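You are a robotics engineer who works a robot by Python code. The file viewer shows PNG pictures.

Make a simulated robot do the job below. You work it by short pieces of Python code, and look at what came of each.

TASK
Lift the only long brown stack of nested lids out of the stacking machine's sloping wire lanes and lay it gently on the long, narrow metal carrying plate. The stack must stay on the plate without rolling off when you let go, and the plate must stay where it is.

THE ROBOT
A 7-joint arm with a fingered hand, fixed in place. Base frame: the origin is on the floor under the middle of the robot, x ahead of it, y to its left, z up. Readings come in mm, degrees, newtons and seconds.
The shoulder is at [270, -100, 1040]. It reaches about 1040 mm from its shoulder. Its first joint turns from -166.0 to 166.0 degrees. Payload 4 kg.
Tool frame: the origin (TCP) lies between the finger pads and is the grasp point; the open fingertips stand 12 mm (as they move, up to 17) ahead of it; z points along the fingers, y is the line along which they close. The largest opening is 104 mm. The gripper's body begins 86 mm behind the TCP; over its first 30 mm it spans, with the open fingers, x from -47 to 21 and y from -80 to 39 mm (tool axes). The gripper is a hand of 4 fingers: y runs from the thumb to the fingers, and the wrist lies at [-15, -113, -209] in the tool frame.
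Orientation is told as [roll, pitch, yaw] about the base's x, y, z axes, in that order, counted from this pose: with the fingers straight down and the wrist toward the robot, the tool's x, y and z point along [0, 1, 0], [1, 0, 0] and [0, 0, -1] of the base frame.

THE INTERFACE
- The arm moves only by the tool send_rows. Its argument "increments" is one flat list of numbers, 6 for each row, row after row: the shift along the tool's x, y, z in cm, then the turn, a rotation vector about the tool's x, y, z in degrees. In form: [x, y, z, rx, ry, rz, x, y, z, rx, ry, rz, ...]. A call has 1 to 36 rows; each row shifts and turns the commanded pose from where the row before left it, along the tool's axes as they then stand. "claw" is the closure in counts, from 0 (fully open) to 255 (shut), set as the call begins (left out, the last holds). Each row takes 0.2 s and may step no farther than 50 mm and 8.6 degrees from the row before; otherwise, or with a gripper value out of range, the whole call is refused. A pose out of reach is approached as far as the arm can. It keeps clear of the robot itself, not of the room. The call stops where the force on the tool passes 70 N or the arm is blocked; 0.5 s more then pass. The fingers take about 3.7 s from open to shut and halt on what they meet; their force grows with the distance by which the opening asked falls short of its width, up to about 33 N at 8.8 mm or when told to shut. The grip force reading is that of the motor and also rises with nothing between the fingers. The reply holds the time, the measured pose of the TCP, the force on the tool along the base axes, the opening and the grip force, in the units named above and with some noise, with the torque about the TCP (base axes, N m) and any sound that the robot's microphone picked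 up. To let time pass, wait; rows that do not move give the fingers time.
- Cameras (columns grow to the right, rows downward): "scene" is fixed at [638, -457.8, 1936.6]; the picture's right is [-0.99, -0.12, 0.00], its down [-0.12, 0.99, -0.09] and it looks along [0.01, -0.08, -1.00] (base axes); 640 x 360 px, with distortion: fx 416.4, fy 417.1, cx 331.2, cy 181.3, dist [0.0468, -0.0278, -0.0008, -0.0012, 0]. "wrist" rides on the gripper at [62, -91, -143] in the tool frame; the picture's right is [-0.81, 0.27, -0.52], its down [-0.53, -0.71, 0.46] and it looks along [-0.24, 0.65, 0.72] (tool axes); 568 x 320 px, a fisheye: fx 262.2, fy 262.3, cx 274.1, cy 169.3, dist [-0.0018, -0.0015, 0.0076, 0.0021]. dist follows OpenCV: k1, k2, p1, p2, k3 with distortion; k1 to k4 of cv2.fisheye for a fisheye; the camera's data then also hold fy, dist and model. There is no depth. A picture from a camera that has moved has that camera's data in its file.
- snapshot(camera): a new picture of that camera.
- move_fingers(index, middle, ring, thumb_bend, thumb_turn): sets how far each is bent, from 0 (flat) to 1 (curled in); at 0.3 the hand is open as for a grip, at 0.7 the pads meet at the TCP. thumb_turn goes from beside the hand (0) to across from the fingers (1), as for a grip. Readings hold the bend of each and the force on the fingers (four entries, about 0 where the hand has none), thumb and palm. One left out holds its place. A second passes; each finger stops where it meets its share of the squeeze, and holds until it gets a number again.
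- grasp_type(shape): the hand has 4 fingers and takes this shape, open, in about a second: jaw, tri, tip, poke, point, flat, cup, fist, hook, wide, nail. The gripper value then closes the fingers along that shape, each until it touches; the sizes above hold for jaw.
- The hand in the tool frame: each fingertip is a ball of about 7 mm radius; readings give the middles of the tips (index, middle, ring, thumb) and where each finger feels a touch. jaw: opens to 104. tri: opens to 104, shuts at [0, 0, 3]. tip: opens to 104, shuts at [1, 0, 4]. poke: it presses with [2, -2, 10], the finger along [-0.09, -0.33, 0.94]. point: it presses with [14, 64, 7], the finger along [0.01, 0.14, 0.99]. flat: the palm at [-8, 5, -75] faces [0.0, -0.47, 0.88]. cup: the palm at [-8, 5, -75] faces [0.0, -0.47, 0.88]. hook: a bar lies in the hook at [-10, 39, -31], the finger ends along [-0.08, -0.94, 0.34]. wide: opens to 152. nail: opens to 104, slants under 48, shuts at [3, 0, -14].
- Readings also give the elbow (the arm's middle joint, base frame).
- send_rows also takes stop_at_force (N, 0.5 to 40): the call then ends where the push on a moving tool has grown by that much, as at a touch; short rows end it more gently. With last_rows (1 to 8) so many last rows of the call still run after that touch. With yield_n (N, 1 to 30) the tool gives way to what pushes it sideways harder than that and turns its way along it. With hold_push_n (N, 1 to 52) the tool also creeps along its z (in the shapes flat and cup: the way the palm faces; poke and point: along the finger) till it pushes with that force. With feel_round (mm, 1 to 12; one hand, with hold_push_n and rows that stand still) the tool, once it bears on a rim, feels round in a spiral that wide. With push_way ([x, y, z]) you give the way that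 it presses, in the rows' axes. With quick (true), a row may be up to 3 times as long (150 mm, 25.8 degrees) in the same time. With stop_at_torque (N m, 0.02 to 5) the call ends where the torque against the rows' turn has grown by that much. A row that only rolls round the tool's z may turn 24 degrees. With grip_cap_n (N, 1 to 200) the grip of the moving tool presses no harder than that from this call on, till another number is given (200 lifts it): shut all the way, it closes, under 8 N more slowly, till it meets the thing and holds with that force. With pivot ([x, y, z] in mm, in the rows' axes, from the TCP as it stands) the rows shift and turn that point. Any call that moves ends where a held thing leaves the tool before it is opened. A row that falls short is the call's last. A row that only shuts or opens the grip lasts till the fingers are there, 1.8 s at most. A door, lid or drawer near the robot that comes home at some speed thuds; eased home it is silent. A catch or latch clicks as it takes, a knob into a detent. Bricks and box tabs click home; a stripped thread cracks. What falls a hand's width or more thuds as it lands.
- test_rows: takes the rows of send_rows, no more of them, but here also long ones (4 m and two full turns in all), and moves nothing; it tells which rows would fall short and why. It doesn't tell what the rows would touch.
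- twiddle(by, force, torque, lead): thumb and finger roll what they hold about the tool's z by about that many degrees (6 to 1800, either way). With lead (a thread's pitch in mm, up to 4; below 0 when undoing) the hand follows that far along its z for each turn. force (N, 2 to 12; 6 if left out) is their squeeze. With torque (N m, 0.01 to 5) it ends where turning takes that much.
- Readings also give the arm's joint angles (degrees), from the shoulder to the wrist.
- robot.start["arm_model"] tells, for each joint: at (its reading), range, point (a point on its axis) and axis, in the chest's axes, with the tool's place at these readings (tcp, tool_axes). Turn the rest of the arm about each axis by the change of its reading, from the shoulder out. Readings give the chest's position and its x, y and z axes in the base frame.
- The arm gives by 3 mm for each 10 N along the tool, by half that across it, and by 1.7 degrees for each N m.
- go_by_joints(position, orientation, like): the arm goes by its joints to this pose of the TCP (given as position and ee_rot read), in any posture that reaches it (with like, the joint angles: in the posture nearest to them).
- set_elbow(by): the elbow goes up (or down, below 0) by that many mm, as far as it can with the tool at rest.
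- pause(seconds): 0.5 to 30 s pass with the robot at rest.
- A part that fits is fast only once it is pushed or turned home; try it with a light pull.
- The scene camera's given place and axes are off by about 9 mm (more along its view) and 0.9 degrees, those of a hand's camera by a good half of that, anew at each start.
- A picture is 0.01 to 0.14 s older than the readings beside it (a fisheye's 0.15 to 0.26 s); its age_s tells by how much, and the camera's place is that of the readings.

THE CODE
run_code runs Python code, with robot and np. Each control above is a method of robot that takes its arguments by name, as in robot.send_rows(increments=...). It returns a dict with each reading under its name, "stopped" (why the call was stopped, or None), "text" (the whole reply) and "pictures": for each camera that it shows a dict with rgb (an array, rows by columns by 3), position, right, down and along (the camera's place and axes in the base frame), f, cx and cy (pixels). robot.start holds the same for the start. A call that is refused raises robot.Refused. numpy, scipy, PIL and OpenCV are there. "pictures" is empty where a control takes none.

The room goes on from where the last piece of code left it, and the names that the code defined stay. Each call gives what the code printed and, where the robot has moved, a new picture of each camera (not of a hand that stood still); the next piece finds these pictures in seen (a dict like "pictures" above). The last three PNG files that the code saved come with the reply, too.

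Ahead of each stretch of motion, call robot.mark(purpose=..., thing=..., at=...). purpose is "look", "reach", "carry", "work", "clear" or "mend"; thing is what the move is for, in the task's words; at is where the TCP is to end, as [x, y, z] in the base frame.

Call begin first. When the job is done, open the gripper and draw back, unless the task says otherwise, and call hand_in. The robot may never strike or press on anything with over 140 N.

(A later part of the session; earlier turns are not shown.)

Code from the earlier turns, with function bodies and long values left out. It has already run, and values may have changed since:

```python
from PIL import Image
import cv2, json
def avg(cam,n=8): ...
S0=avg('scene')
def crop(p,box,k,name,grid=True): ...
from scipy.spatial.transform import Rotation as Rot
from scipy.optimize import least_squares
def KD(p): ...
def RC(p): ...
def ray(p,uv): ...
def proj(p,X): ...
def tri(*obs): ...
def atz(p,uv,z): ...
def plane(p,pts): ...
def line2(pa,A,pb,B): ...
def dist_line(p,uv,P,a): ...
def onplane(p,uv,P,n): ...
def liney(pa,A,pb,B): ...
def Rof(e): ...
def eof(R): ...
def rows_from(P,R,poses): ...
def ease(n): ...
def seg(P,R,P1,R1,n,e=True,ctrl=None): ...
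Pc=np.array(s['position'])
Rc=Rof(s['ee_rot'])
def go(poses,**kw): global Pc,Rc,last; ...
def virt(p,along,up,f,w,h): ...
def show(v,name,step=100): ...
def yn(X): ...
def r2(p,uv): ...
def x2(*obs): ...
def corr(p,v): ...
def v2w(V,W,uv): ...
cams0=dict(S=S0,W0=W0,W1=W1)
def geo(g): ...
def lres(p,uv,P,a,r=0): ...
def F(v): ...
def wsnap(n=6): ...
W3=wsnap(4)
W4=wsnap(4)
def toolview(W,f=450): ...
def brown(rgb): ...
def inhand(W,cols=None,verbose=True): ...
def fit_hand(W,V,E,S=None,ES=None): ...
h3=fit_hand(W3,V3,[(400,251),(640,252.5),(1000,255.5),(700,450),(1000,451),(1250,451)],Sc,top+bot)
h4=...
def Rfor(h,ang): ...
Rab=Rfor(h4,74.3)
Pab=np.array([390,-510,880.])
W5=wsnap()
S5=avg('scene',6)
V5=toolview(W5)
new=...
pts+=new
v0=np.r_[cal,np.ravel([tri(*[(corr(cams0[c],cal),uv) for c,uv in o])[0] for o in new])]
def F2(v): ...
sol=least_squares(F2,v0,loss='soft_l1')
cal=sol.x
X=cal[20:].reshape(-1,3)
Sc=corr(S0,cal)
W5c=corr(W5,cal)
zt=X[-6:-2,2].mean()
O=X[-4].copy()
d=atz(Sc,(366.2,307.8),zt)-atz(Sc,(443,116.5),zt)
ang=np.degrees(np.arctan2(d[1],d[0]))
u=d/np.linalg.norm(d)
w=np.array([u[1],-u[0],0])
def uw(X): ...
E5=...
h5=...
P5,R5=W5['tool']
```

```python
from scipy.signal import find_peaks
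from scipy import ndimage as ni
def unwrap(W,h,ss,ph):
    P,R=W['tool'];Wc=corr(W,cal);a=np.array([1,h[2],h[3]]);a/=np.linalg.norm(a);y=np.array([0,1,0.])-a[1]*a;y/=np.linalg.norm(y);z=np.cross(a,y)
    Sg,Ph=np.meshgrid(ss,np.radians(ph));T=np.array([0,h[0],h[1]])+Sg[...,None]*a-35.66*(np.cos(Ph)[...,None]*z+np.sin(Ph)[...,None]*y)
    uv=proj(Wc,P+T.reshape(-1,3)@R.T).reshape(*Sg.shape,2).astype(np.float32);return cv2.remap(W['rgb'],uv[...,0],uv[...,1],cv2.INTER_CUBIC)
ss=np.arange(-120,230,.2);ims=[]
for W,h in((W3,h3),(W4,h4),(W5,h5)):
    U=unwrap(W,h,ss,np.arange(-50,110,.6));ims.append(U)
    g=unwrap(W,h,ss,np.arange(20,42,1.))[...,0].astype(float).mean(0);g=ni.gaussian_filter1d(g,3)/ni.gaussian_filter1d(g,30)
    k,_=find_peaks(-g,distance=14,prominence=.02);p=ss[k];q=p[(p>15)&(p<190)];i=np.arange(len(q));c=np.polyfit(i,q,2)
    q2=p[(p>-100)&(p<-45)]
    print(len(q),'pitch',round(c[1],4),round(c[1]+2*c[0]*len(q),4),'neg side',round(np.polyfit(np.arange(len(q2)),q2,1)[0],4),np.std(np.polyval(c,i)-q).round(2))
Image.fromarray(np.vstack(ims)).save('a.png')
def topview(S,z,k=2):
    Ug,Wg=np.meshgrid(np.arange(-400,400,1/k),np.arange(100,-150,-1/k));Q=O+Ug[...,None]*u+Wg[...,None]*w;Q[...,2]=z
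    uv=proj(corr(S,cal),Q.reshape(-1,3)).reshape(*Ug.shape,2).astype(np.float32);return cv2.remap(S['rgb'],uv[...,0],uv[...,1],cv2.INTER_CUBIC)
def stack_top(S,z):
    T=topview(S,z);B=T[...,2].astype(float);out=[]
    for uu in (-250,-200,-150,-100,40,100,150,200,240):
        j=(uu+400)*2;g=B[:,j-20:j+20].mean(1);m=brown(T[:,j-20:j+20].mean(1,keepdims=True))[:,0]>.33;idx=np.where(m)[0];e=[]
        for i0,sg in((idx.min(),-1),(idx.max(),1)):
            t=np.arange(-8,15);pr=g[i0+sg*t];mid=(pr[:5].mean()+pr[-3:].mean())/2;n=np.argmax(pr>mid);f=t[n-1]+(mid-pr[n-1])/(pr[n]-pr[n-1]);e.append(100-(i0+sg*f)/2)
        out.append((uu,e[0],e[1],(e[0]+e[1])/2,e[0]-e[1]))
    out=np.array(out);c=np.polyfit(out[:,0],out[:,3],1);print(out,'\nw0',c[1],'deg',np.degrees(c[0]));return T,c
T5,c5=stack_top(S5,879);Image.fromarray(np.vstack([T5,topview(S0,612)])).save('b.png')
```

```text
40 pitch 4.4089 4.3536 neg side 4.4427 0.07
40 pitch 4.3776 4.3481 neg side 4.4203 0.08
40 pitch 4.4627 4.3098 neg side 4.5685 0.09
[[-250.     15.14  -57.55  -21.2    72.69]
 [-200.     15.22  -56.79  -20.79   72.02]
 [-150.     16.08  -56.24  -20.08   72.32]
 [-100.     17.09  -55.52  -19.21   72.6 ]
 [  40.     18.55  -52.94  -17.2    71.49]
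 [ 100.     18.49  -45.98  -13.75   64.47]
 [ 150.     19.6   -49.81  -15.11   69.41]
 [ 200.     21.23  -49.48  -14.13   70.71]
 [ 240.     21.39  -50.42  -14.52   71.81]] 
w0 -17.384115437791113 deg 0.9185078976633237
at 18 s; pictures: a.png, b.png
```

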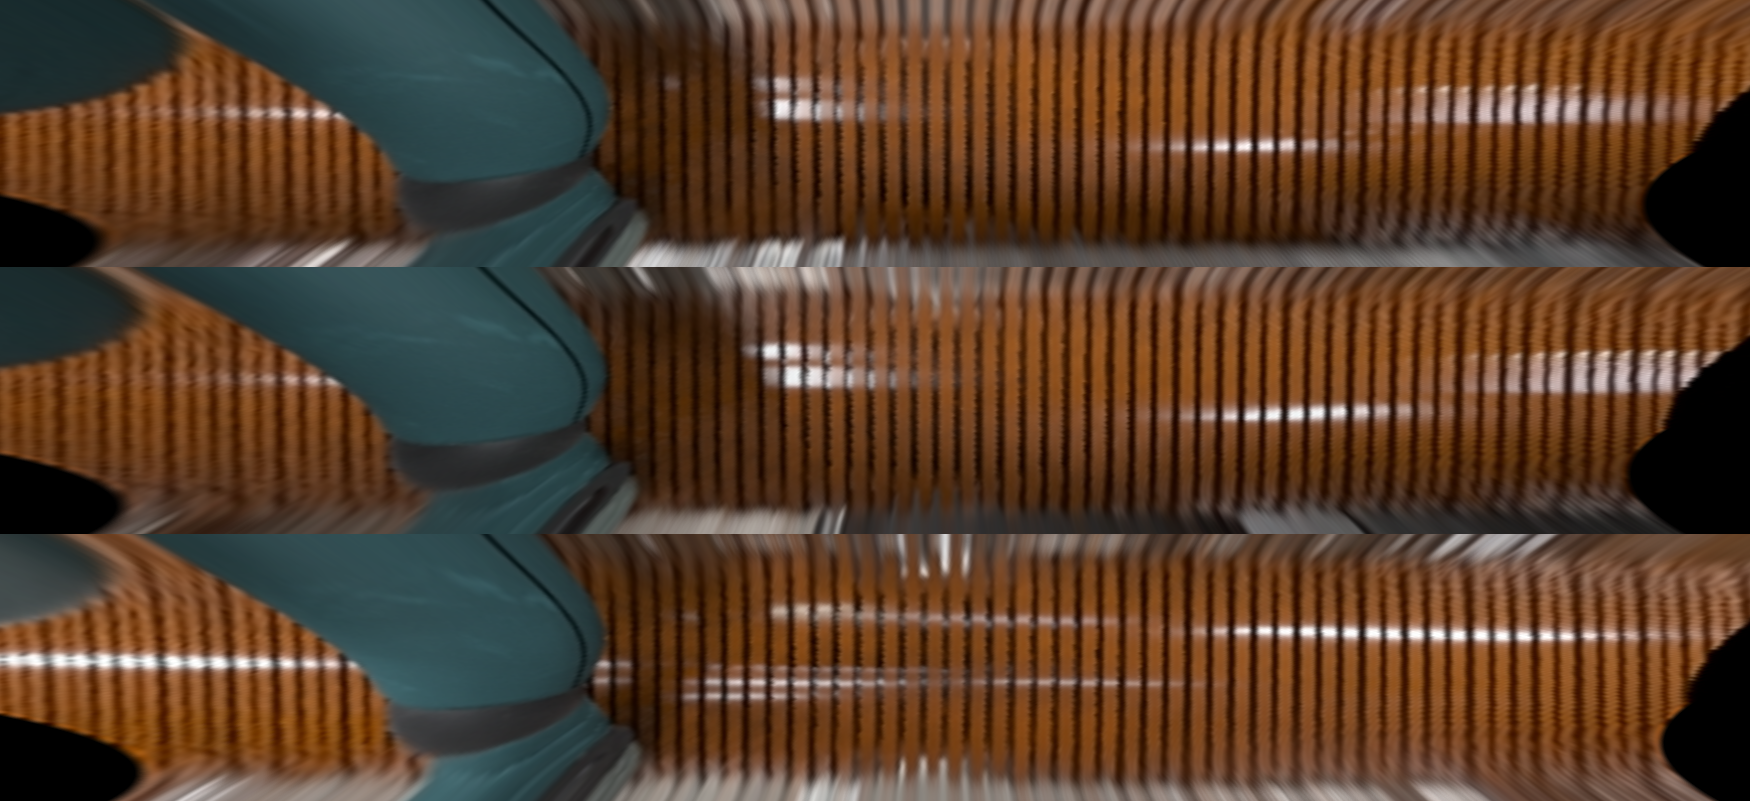

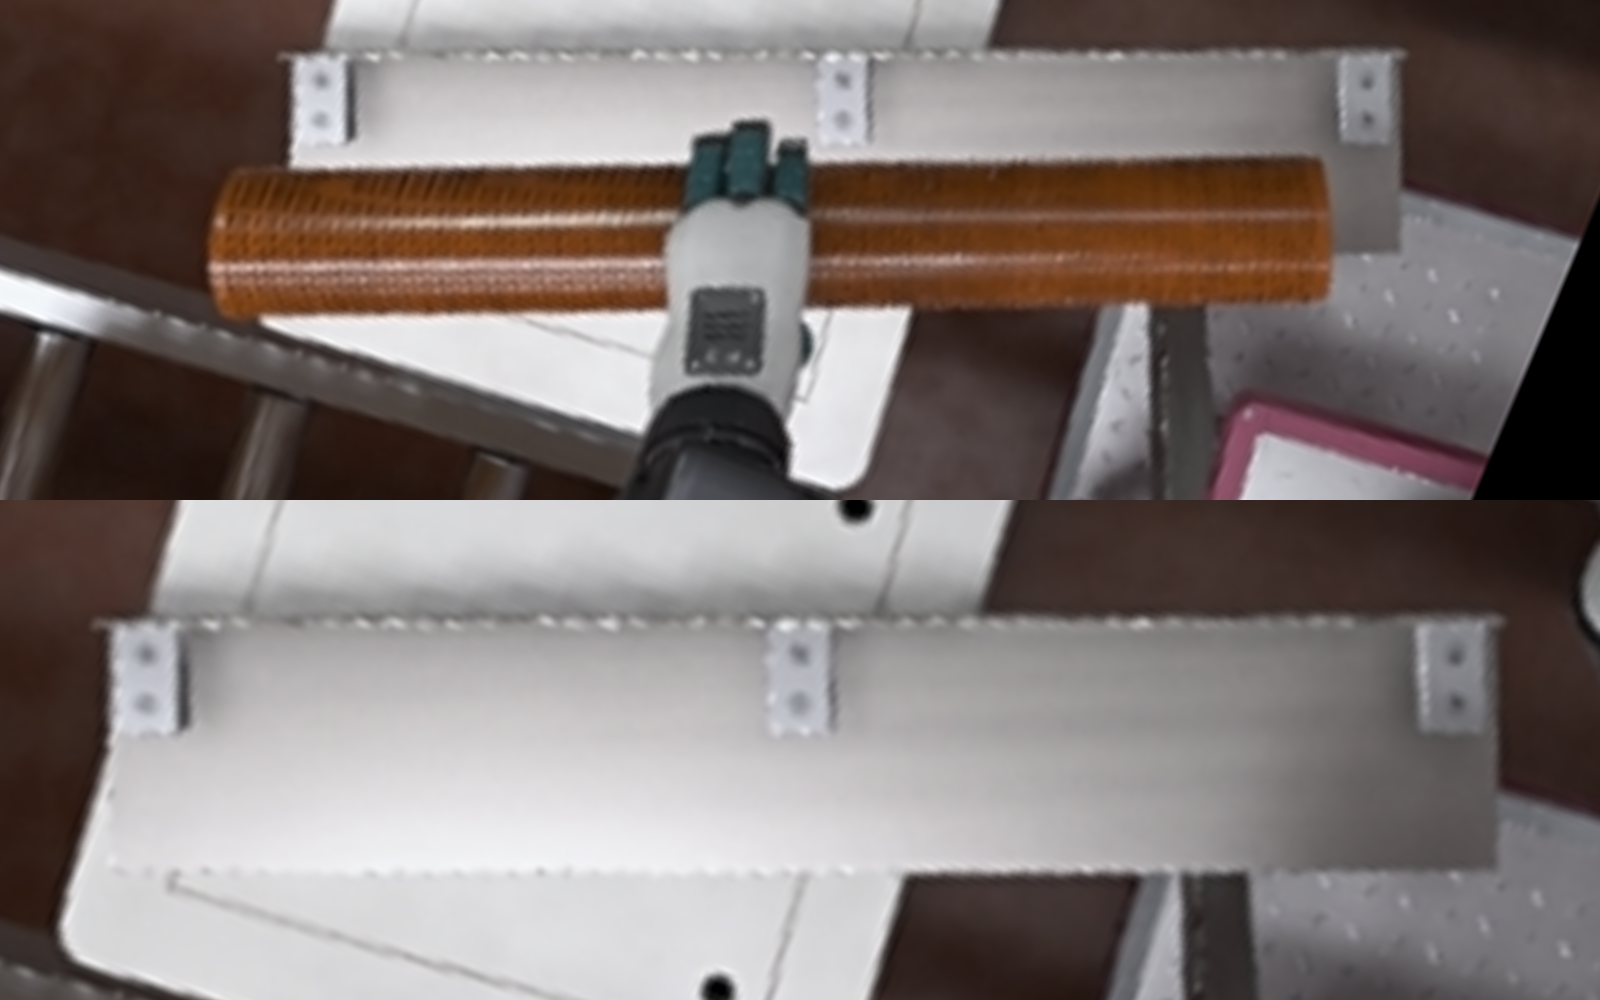

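```python
Rp=Rot.from_rotvec(np.radians(.3)*w).as_matrix()@Rot.from_euler('z',.8,degrees=True).as_matrix()@Rc
Pp=O-20*u-44*w;Pp[2]=670
print(eof(Rp),Rp@[1,.027,-.031])
robot.mark(purpose='carry',thing='long brown stack of nested lids',at=[float(Pp[0]),float(Pp[1]),649.])
go(seg(Pc,Rc,Pp,Rp,13,ctrl=[Pp[0],Pp[1],775])+[(Pp,Rp)]*2)
W6=wsnap();S6=avg('scene',6);W6c=corr(W6,cal);print('tcp',uw(W6['tool'][0]))
V6=toolview(W6);show(V6,'a.png')
T6,c6=stack_top(S6,W6['tool'][0][2]-4.5);Image.fromarray(T6).save('b.png')
```

```text
[ -1.76  -0.01 -14.35] [0.27 0.96 0.  ]
time_s: 21.5
position: [358.0, -505.9, 671.2]
ee_rot: [-1.9, -0.1, -14.8]
ft_force: [0.2, -0.2, -4.3]
mean force: [0.19, 0.28, -4.0]
moment: [0.02, 0.0, 0.03]
finger_gap: 67.9
finger_force: 18.2
shape: jaw
bend: [0.43, 0.43, 0.44, 0.46, 0.99]
finger forces: [8.2, 5.4, 2.9, 0.1, 16.3, 0.0]
fingertips: [[5.6, 42.2, 4.0], [-11.3, 41.9, 4.3], [-26.0, 42.0, -0.6], [-0.4, -39.9, 2.6]]
touch: [[6.5, 37.8, 5.2], [-11.1, 37.3, 4.8], [-26.8, 36.7, 1.1], [0.1, -35.6, 3.9]]
joint angles: [83.2, 54.2, -11.5, 129.8, -72.3, -47.2, -4.1]
elbow: [304.4, -464.8, 1255.6]
joints allow a turn about the tool's z of: [360.0, -270.0]
chest position: [272.1, -2.1, 1038.4]
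chest axes: [[1.0, 0.0, -0.0013], [0.0, 1.0, 0.0023], [0.0013, -0.0023, 1.0]]
cmd [ 359.84 -508.43  670.  ] [ -1.76  -0.01 -14.35]
tcp [-18.07 -46.47 671.2 ]
[[-250.    -12.38  -83.08  -47.73   70.7 ]
 [-200.    -13.23  -83.52  -48.38   70.29]
 [-150.    -13.95  -83.87  -48.91   69.91]
 [-100.    -15.92  -84.34  -50.13   68.42]
 [  40.    -16.51  -83.38  -49.95   66.87]
 [ 100.    -17.11  -82.33  -49.72   65.21]
 [ 150.    -15.22  -83.63  -49.43   68.4 ]
 [ 200.    -15.25  -83.77  -49.51   68.52]
 [ 240.    -14.73  -86.    -50.37   71.27]] 
w0 -49.3348131695806 deg -0.20127366055635643
at 22 s; pictures: scene, wrist, a.png, b.png
```

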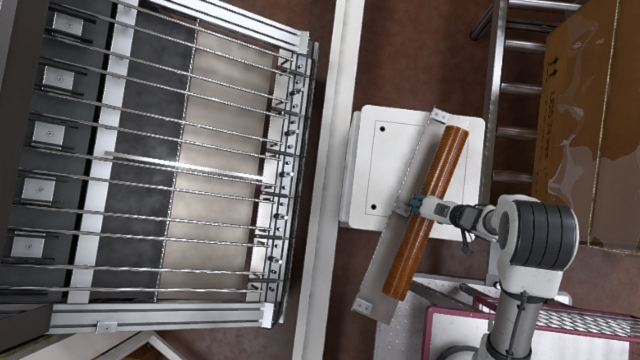

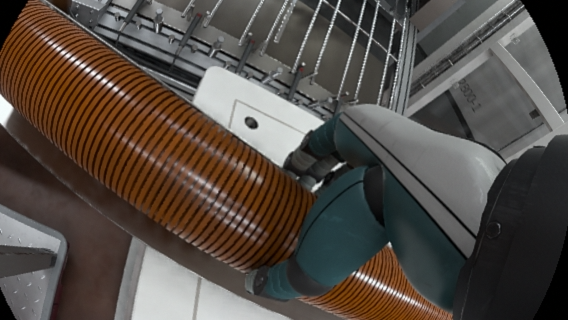

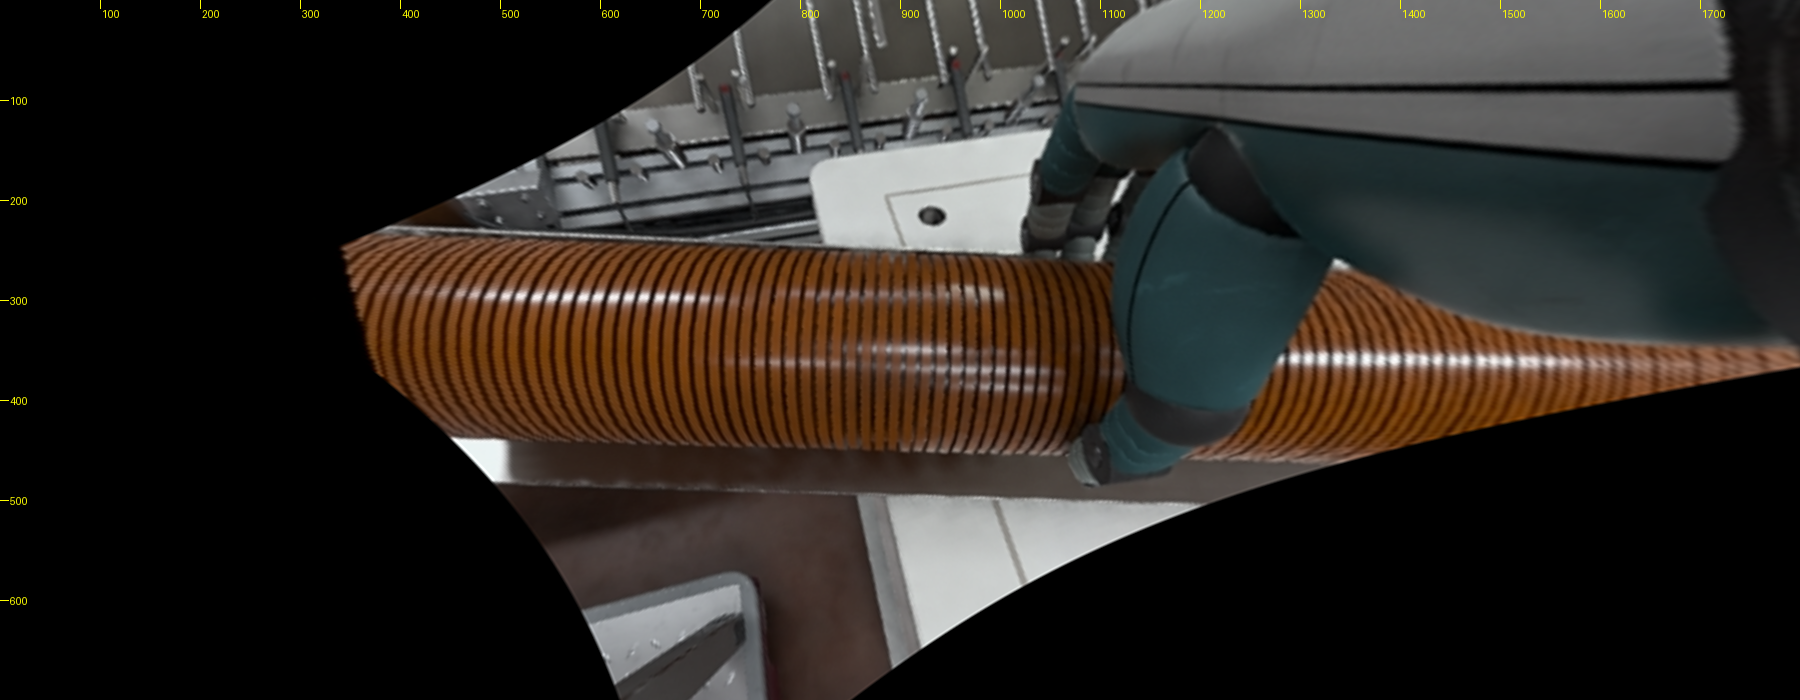

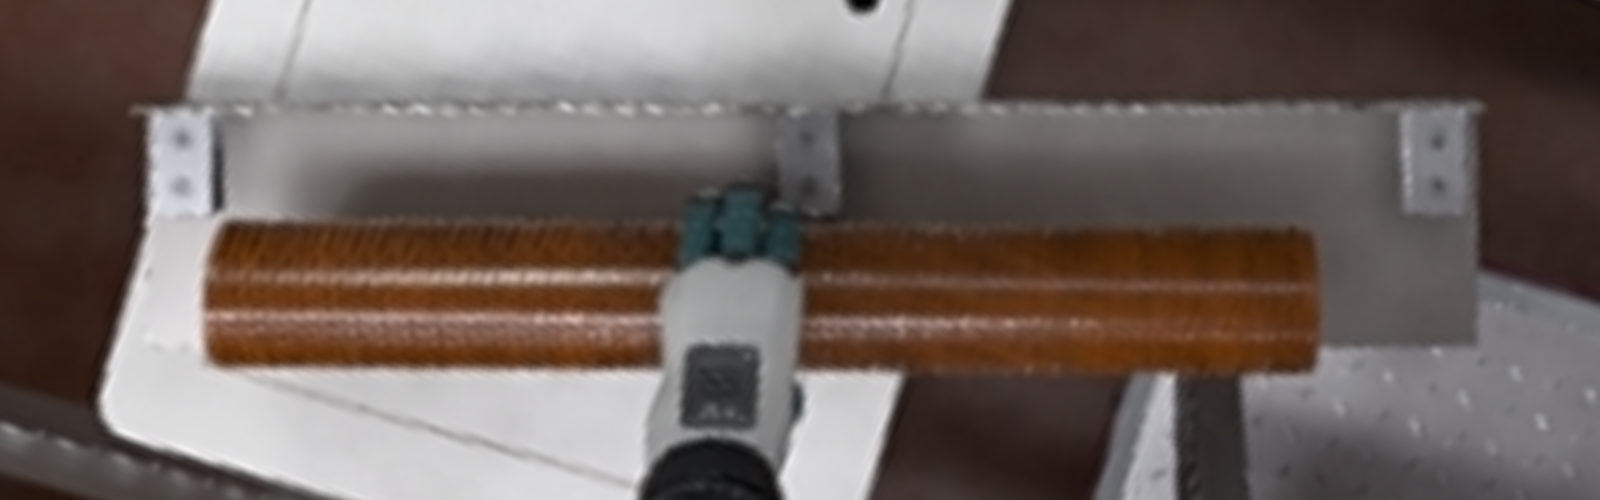

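```python
print(uw(tri((V6,(995,497)),(W5c,(155.3,307)))[0]),uw(tri((V6,(932,215)),(Sc,(373.3,206.5)))[0]),uw(atz(V6,(500,483),609)),uw(atz(V6,(1200,504),609)))
P1=Pc+3.5*w+[0,0,-14]
poses=seg(Pc,Rc,P1,Rc,4,e=False)+[(P1+[0,0,-.8*i],Rc) for i in range(1,21)]
r=go(poses,stop_at_force=2.5)
r=robot.pause(seconds=.5);last=r;print(r['text']);print(uw(np.array(r['position'])))
W7=wsnap(4);S7=avg('scene',4);V7=toolview(W7);show(V7,'a.png')
T7,c7=stack_top(S7,644.5);Image.fromarray(T7).save('b.png')
```

```text
[  3.21 -87.92 616.59] [ 25.82  96.15 603.05] [216.01 -86.33 609.  ] [-90.77 -87.05 609.  ]
time_s: 25.4
position: [359.6, -508.3, 651.3]
ee_rot: [-2.0, -0.1, -14.8]
ft_force: [0.0, -0.4, -4.0]
moment: [-0.01, 0.0, -0.02]
finger_gap: 66.8
finger_force: 18.1
shape: jaw
bend: [0.43, 0.43, 0.44, 0.47, 1.0]
finger forces: [8.3, 5.5, 3.0, 0.0, 16.4, 0.0]
fingertips: [[5.6, 42.2, 4.0], [-11.3, 41.9, 4.3], [-28.2, 42.7, 1.0], [-0.4, -39.9, 2.6]]
touch: [[5.5, 38.2, 4.7], [-10.8, 36.6, 5.2], [-26.6, 36.5, 0.9], [-0.3, -34.8, 4.0]]
joint angles: [83.1, 57.4, -11.1, 128.1, -70.2, -47.7, -5.8]
elbow: [309.7, -475.9, 1235.5]
joints allow a turn about the tool's z of: [360.0, -270.0]
chest position: [272.1, -2.2, 1038.4]
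chest axes: [[1.0, 0.0, -0.0013], [0.0, 1.0, 0.0024], [0.0013, -0.0024, 1.0]]
stopped in row 17: the force on the tool changed by as much as was asked; the commanded pose now lies on the row's line, as far along as the tool got
cmd [ 359.6 -508.3  651.3] [ -2.   -0.1 -14.8]
time_s: 25.9
position: [359.5, -508.3, 651.3]
ee_rot: [-2.0, -0.1, -14.8]
ft_force: [0.1, 0.4, -4.6]
mean force: [0.45, 0.07, -3.93]
moment: [-0.05, 0.0, -0.01]
finger_gap: 66.8
finger_force: 17.6
shape: jaw
bend: [0.43, 0.43, 0.44, 0.47, 1.0]
finger forces: [8.4, 5.5, 2.8, 0.1, 16.6, 0.0]
fingertips: [[5.6, 42.2, 4.0], [-11.3, 41.9, 4.3], [-28.2, 42.7, 1.0], [-0.4, -39.9, 2.6]]
touch: [[6.4, 37.8, 4.6], [-11.0, 37.3, 4.6], [-27.6, 37.5, 1.7], [-0.2, -35.8, 4.0]]
joint angles: [83.1, 57.3, -11.1, 128.1, -70.2, -47.7, -5.8]
elbow: [309.7, -475.9, 1235.5]
chest position: [272.1, -2.2, 1038.4]
chest axes: [[1.0, 0.0, -0.0013], [0.0, 1.0, 0.0024], [0.0013, -0.0024, 1.0]]
[-19.97 -44.37 651.3 ]
[[-250.    -10.31  -80.73  -45.52   70.41]
 [-200.    -11.24  -81.23  -46.23   69.99]
 [-150.    -11.51  -81.16  -46.33   69.65]
 [-100.    -15.39  -81.46  -48.42   66.07]
 [  40.    -12.72  -81.04  -46.88   68.32]
 [ 100.    -14.39  -80.61  -47.5    66.22]
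 [ 150.    -13.25  -81.32  -47.29   68.07]
 [ 200.    -12.95  -81.9   -47.42   68.95]
 [ 240.    -11.91  -83.62  -47.76   71.71]] 
w0 -47.02861943963905 deg -0.17975527686145917
at 26 s; pictures: scene, wrist, a.png, b.png
```

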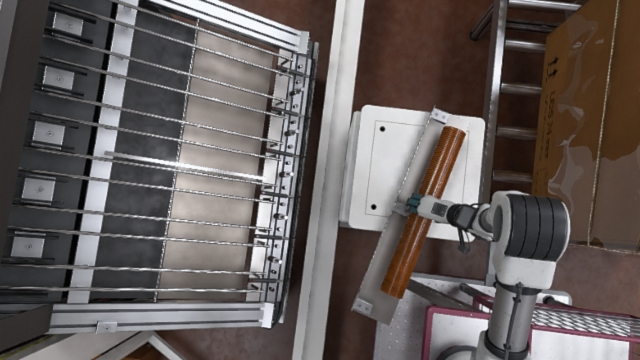

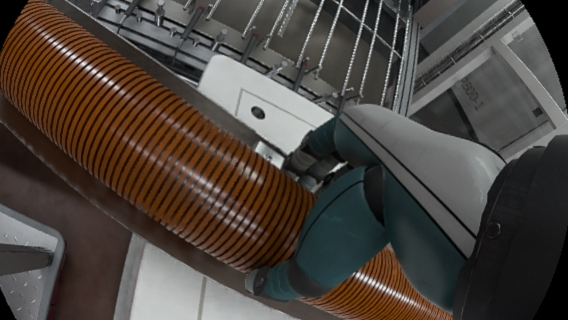

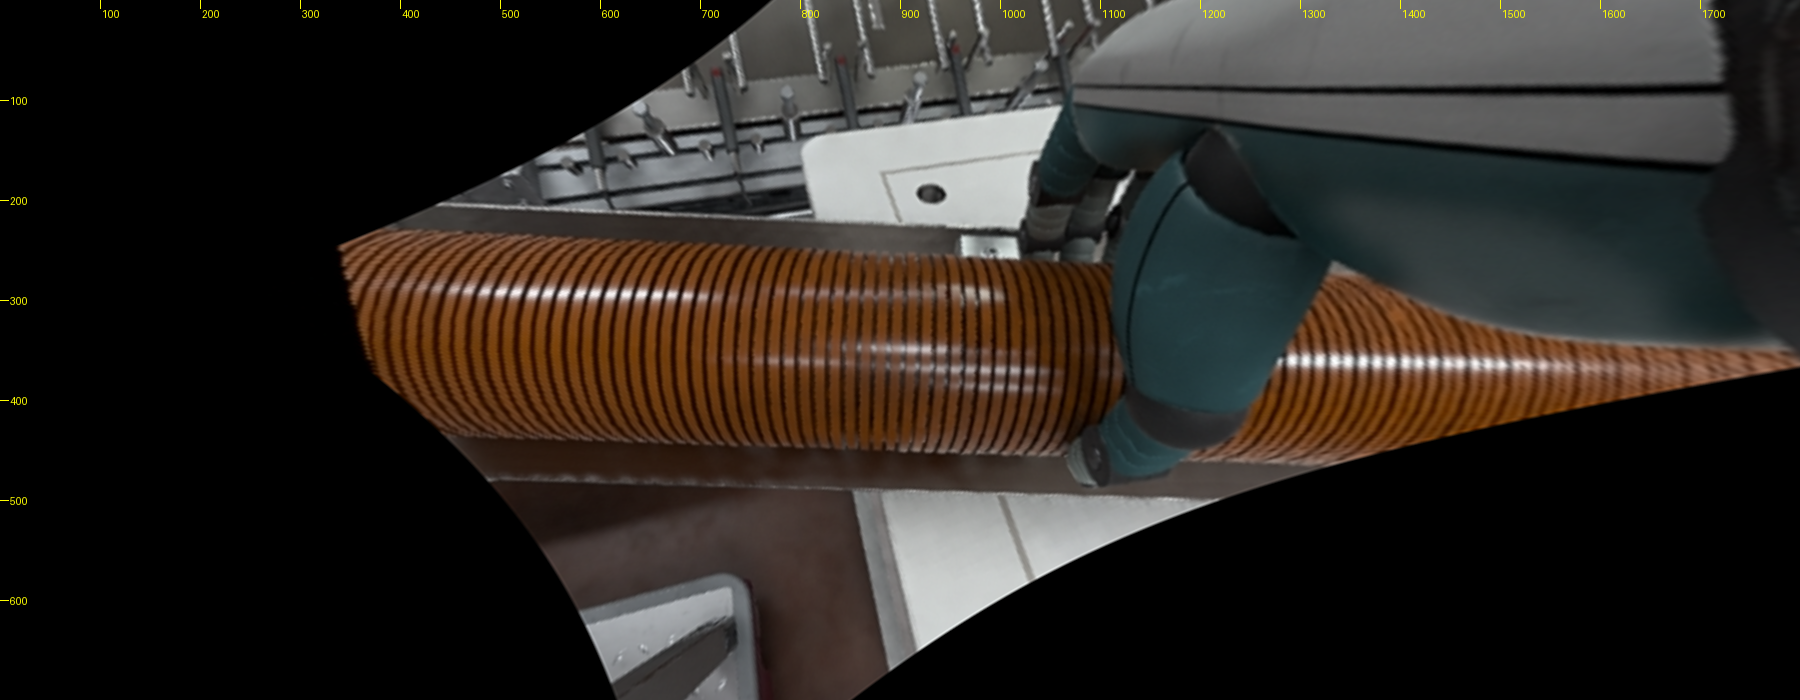

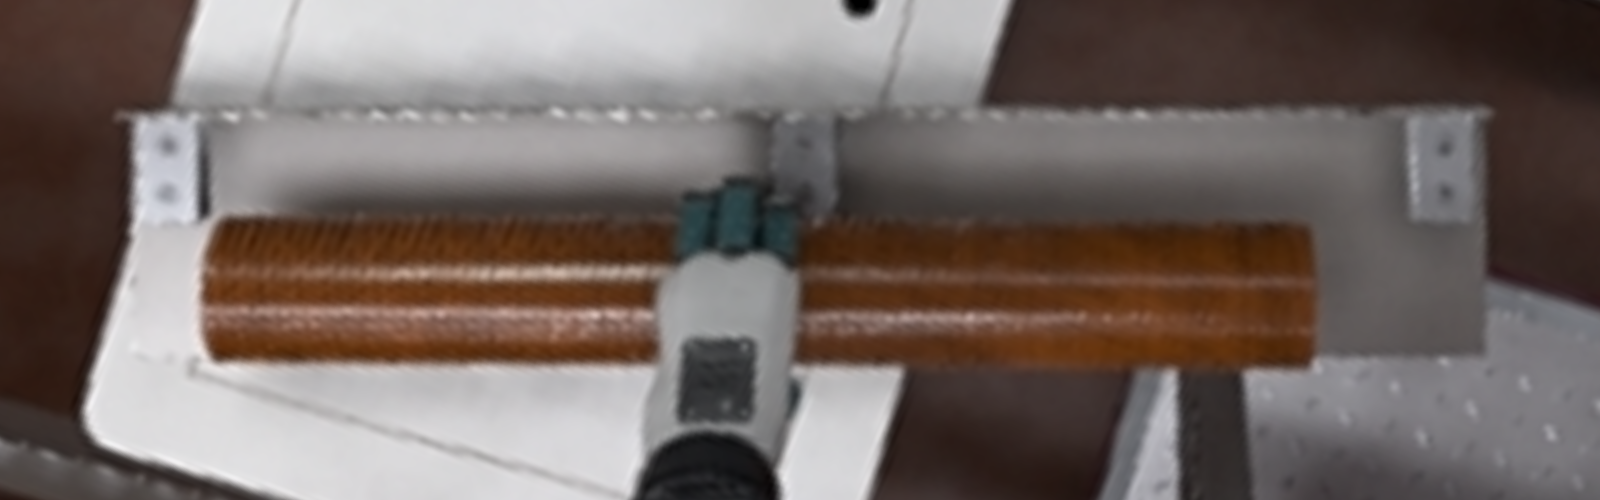

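```python
for dz in (1.0,.6,.6,.6,.6):
    Pn=Pc+[0,0,-dz]
    last=robot.send_rows(increments=rows_from(Pc,Rc,[(Pn,Rc)]*4));Pc=Pn
    print(last['position'],last['ee_rot'],last['mean force'],last['ft_force'],last['moment'],last['stopped'])
    if last['mean force'][2]>-1.3: break
print(last['text'])
W8=wsnap(4);V8=toolview(W8);show(V8,'a.png')
```

```text
[360.2, -508.5, 650.6] [-2.0, -0.1, -14.8] [-1.1, 0.16, -2.85] [-3.0, 2.2, -1.2] [0.01, 0.04, 0.05] None
[360.2, -508.2, 650.2] [-2.0, -0.2, -14.8] [-2.52, 0.52, 0.2] [-2.9, 0.8, 0.2] [-0.04, -0.03, 0.0] None
time_s: 28.1
position: [360.2, -508.2, 650.2]
ee_rot: [-2.0, -0.2, -14.8]
ft_force: [-2.9, 0.8, 0.2]
mean force: [-2.52, 0.52, 0.2]
moment: [-0.04, -0.03, 0.0]
finger_gap: 66.8
finger_force: 17.9
shape: jaw
bend: [0.43, 0.43, 0.44, 0.47, 1.0]
finger forces: [7.5, 4.9, 2.4, 0.0, 17.5, 0.0]
fingertips: [[5.6, 42.2, 4.0], [-11.3, 41.9, 4.3], [-28.1, 41.2, 1.1], [-0.4, -39.9, 2.6]]
touch: [[5.7, 37.2, 4.7], [-11.0, 37.3, 5.4], [-26.7, 36.2, 0.7], [-0.1, -35.5, 4.0]]
joint angles: [83.1, 57.5, -11.0, 128.1, -70.0, -47.8, -6.0]
elbow: [306.1, -476.8, 1232.1]
joints allow a turn about the tool's z of: [360.0, -270.0]
chest position: [272.0, -2.0, 1038.5]
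chest axes: [[1.0, 0.0, -0.0012], [0.0, 1.0, 0.0022], [0.0012, -0.0022, 1.0]]
at 28 s; pictures: scene, wrist, a.png
```

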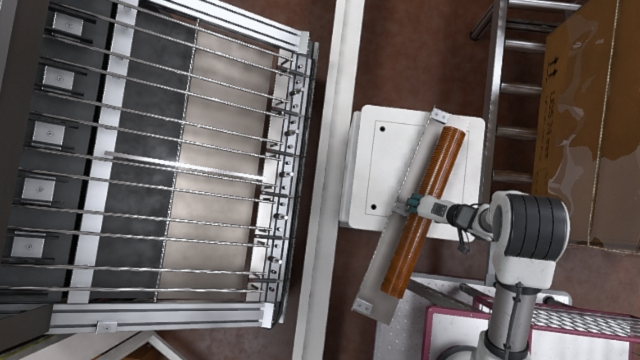

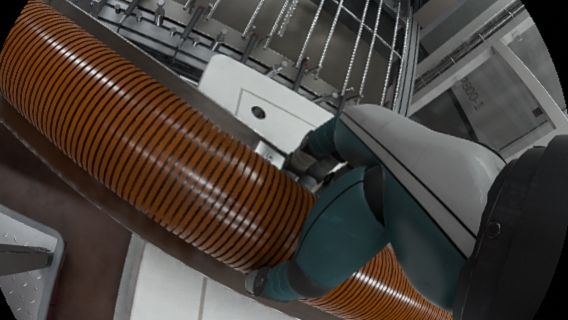

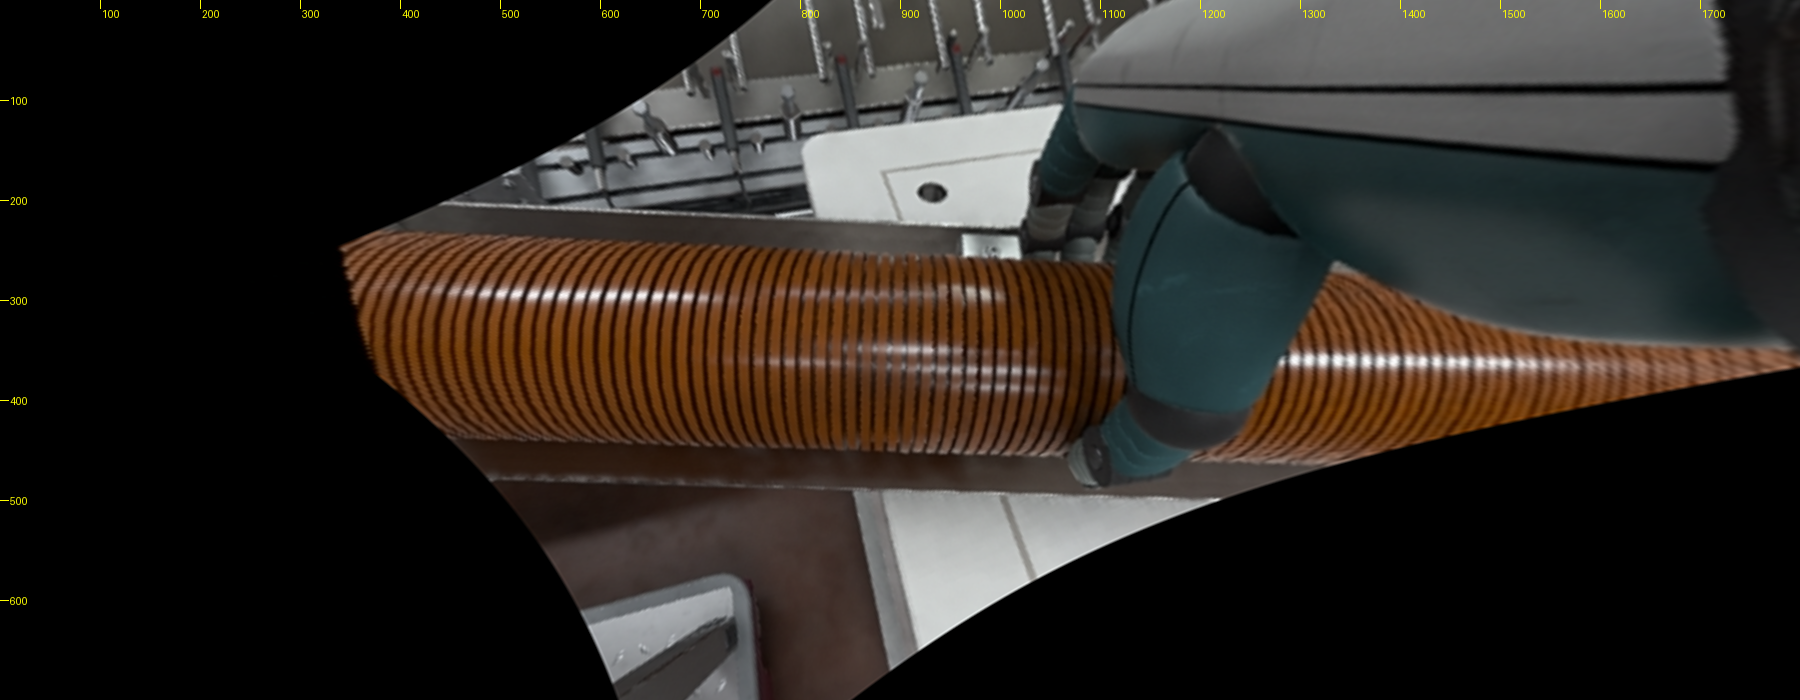

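```python
robot.mark(purpose='clear',thing='long brown stack of nested lids',at=[float(Pc[0]),float(Pc[1]),830.])
r=go([(Pc,Rc)]*3,grip_cap_n=2)
r=go([(Pc,Rc)]*4,claw=60)
W9=wsnap(3);S9=avg('scene',3);V9=toolview(W9);show(V9,'a.png')
T9,c9=stack_top(S9,644.5);Image.fromarray(T9).save('b.png')
```

```text
time_s: 29.2
position: [361.1, -508.5, 650.0]
ee_rot: [-2.0, -0.2, -14.8]
ft_force: [-2.8, 0.3, -1.0]
mean force: [-2.75, 0.35, -0.42]
moment: [-0.04, -0.03, 0.0]
finger_gap: 69.9
finger_force: 2.6
shape: jaw
bend: [0.43, 0.43, 0.44, 0.44, 0.99]
finger forces: [0.8, 1.0, 0.2, 0.1, 4.0, 0.0]
fingertips: [[6.1, 43.0, 3.7], [-11.3, 41.9, 4.3], [-27.2, 42.4, 0.2], [0.2, -42.3, 2.8]]
touch: [[6.1, 36.8, 5.1], [-11.3, 36.4, 4.8], -, [-0.6, -36.1, 4.2]]
joint angles: [83.1, 57.6, -11.0, 128.0, -70.0, -47.8, -6.0]
elbow: [306.1, -476.8, 1232.1]
joints allow a turn about the tool's z of: [360.0, -270.0]
chest position: [272.0, -2.0, 1038.5]
chest axes: [[1.0, 0.0, -0.0012], [0.0, 1.0, 0.0022], [0.0012, -0.0022, 1.0]]
cmd [ 359.6 -508.3  649.7] [ -2.   -0.1 -14.8]
time_s: 31.1
position: [360.5, -507.2, 647.9]
ee_rot: [-2.0, -0.1, -14.8]
ft_force: [-0.5, -1.0, 0.1]
mean force: [-0.83, 0.35, 0.04]
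moment: [0.06, -0.01, 0.04]
finger_gap: 82.1
finger_force: 0.0
shape: jaw
bend: [0.4, 0.39, 0.4, 0.38, 0.99]
finger forces: [0.0, 0.0, 0.1, 0.1, 0.4, 0.0]
fingertips: [[5.3, 46.1, 4.6], [-11.4, 46.2, 4.1], [-27.2, 45.8, -0.1], [-1.3, -48.7, 3.0]]
touch: [-, -, -, [-1.2, -38.9, 5.1]]
joint angles: [83.0, 57.7, -11.0, 127.9, -69.8, -47.7, -6.1]
elbow: [307.9, -476.2, 1232.3]
joints allow a turn about the tool's z of: [360.0, -270.0]
chest position: [272.0, -2.0, 1038.5]
chest axes: [[1.0, 0.0, -0.0013], [0.0, 1.0, 0.0022], [0.0013, -0.0022, 1.0]]
cmd [ 359.6 -508.3  649.7] [ -2.   -0.1 -14.8]
[[-250.    -10.6   -81.48  -46.04   70.88]
 [-200.    -12.74  -82.37  -47.56   69.63]
 [-150.    -12.94  -82.89  -47.91   69.95]
 [-100.    -12.95  -83.43  -48.19   70.48]
 [  40.    -17.56  -84.72  -51.14   67.17]
 [ 100.    -18.63  -83.78  -51.21   65.16]
 [ 150.    -18.42  -84.08  -51.25   65.66]
 [ 200.    -18.23  -86.79  -52.51   68.56]
 [ 240.    -18.33  -88.29  -53.31   69.96]] 
w0 -49.85687476694357 deg -0.7791685063219704
at 31 s; pictures: scene, wrist, a.png, b.png
```

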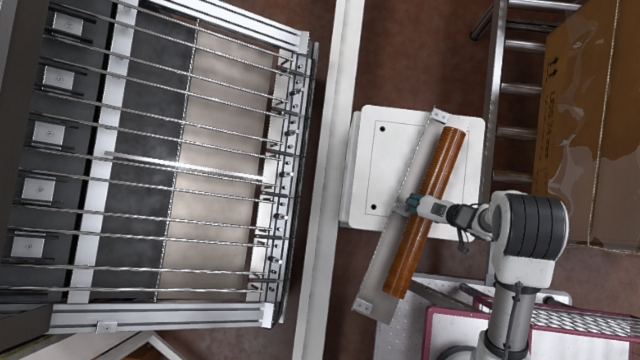

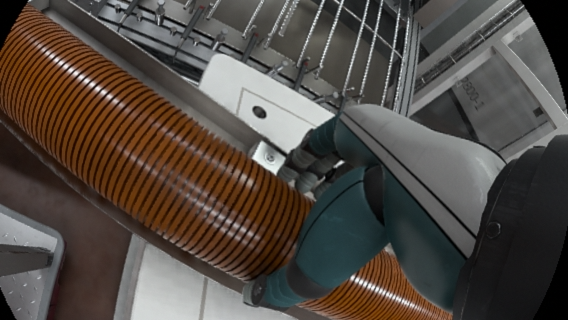

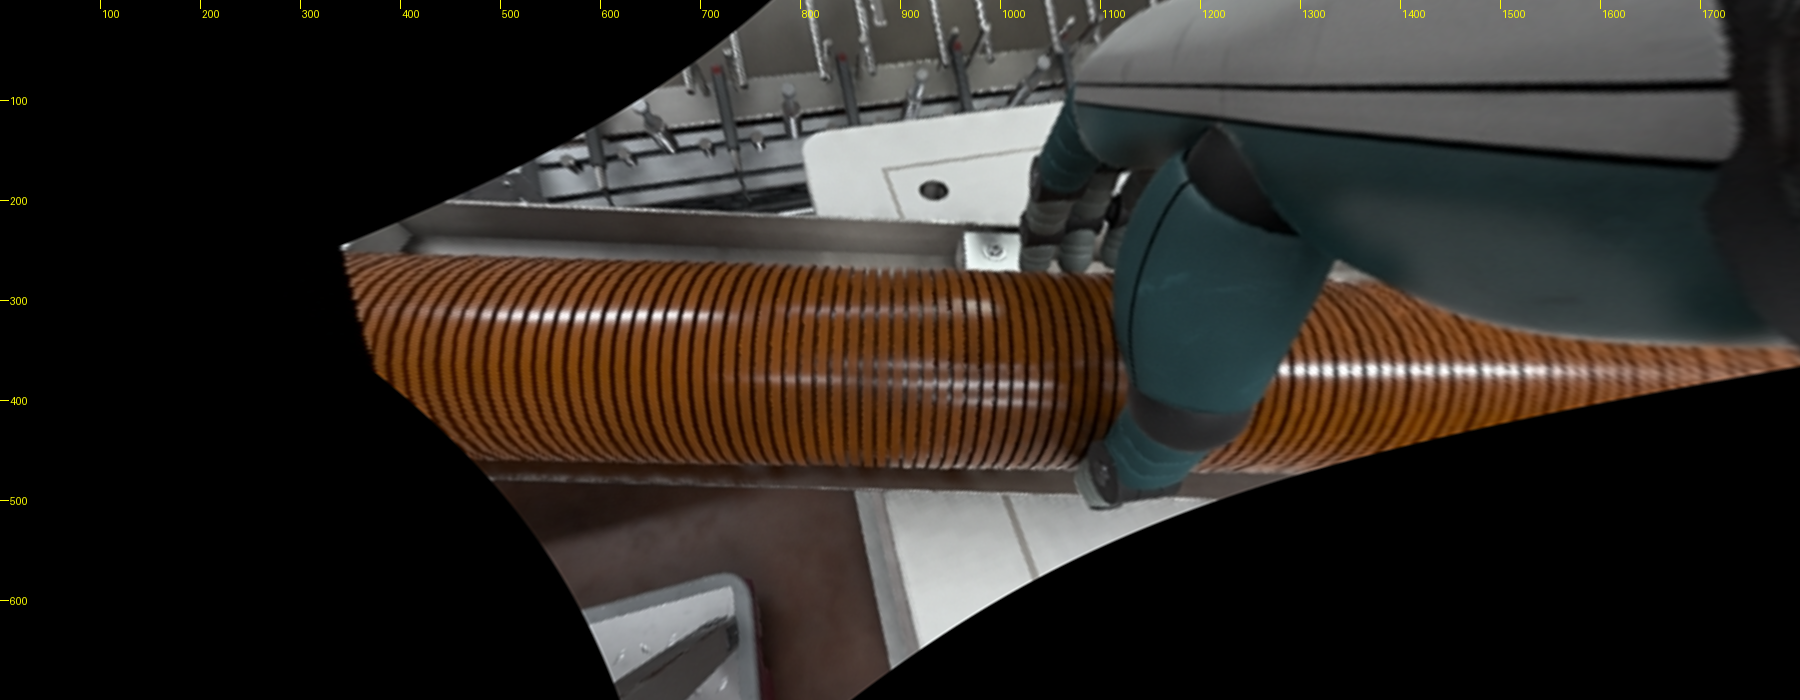

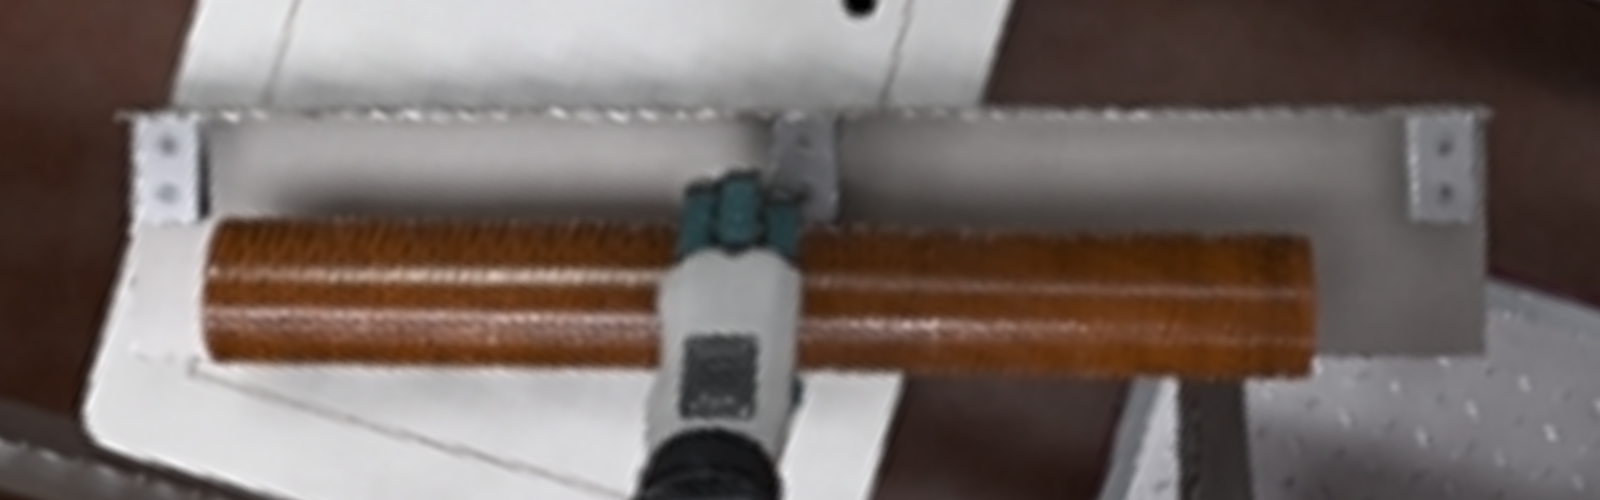

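```python
last=robot.pause(seconds=1.0);print(last['text'])
W10=wsnap(4);V10=toolview(W10)
def stripes(W,h):
    g=unwrap(W,h,ss,np.arange(20,42,1.))[...,0].astype(float).mean(0);g=ni.gaussian_filter1d(g,3)/ni.gaussian_filter1d(g,30)
    k,_=find_peaks(-g,distance=14,prominence=.02);p=ss[k];q=p[(p>15)&(p<190)];i=np.arange(len(q));c=np.polyfit(i,q,2);q2=p[(p>-100)&(p<-50)]
    print(len(q),'pitch',round(c[1],4),round(c[1]+2*c[0]*len(q),4),'neg side',round(np.polyfit(np.arange(len(q2)),q2,1)[0],4),np.std(np.polyval(c,i)-q).round(2))
hh=np.array([-2,4,.027,-.031])
for W in (W3,W4,W5,W6,W7,W8,W9,W10): stripes(W,hh)
Image.fromarray(np.vstack([V['rgb'][180:530,330:1430] for V in (V8,V9,V10)])).resize((1650,1575),Image.BICUBIC).save('a.png')
print('screw',uw(tri((V9,(995,250)),(Sc,(398,207.3)),(W5c,(189,244.3)))[0]),uw(tri((V9,(933,190)),(Sc,(373.3,206.5)))[0]))
print('end tab foot',uw(atz(V9,(412,241),609)),'lip foot',uw(atz(V9,(700,245),609)))
crop(W10,(220,110,340,320),7,'b.png')
```

```text
time_s: 32.1
position: [360.5, -507.2, 647.8]
ee_rot: [-2.0, -0.1, -14.8]
ft_force: [-0.6, -0.5, 0.5]
mean force: [-0.32, -0.16, 0.01]
moment: [0.01, 0.01, -0.02]
finger_gap: 76.5
finger_force: 0.1
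shape: jaw
bend: [0.4, 0.39, 0.4, 0.42, 0.99]
finger forces: [0.0, 0.1, 0.0, 0.0, 0.3, 0.0]
fingertips: [[5.3, 46.1, 4.6], [-11.4, 46.2, 4.1], [-27.2, 45.8, -0.1], [0.1, -47.5, 3.7]]
touch: [-, -, -, [0.5, -39.3, 4.7]]
joint angles: [83.0, 57.8, -11.0, 127.9, -69.8, -47.7, -6.1]
elbow: [307.9, -476.2, 1232.3]
chest position: [272.0, -2.0, 1038.5]
chest axes: [[1.0, 0.0, -0.0013], [0.0, 1.0, 0.0022], [0.0013, -0.0022, 1.0]]
40 pitch 4.5049 4.3477 neg side 4.5545 0.09
39 pitch 4.439 4.5583 neg side 4.3818 0.07
40 pitch 4.3887 4.3289 neg side 4.4345 0.07
39 pitch 4.4103 4.4942 neg side 4.3664 0.1
40 pitch 4.3323 4.5459 neg side 4.2182 0.08
38 pitch 4.4265 4.6064 neg side 4.3329 0.09
39 pitch 4.435 4.4826 neg side 4.3552 0.08
39 pitch 4.4283 4.4883 neg side 4.358 0.08
screw [  0.22  24.87 625.23] [ 26.36  96.07 601.6 ]
end tab foot [296.6   31.38 609.  ] lip foot [150.81  36.33 609.  ]
at 32 s; pictures: scene, wrist, a.png, b.png
```

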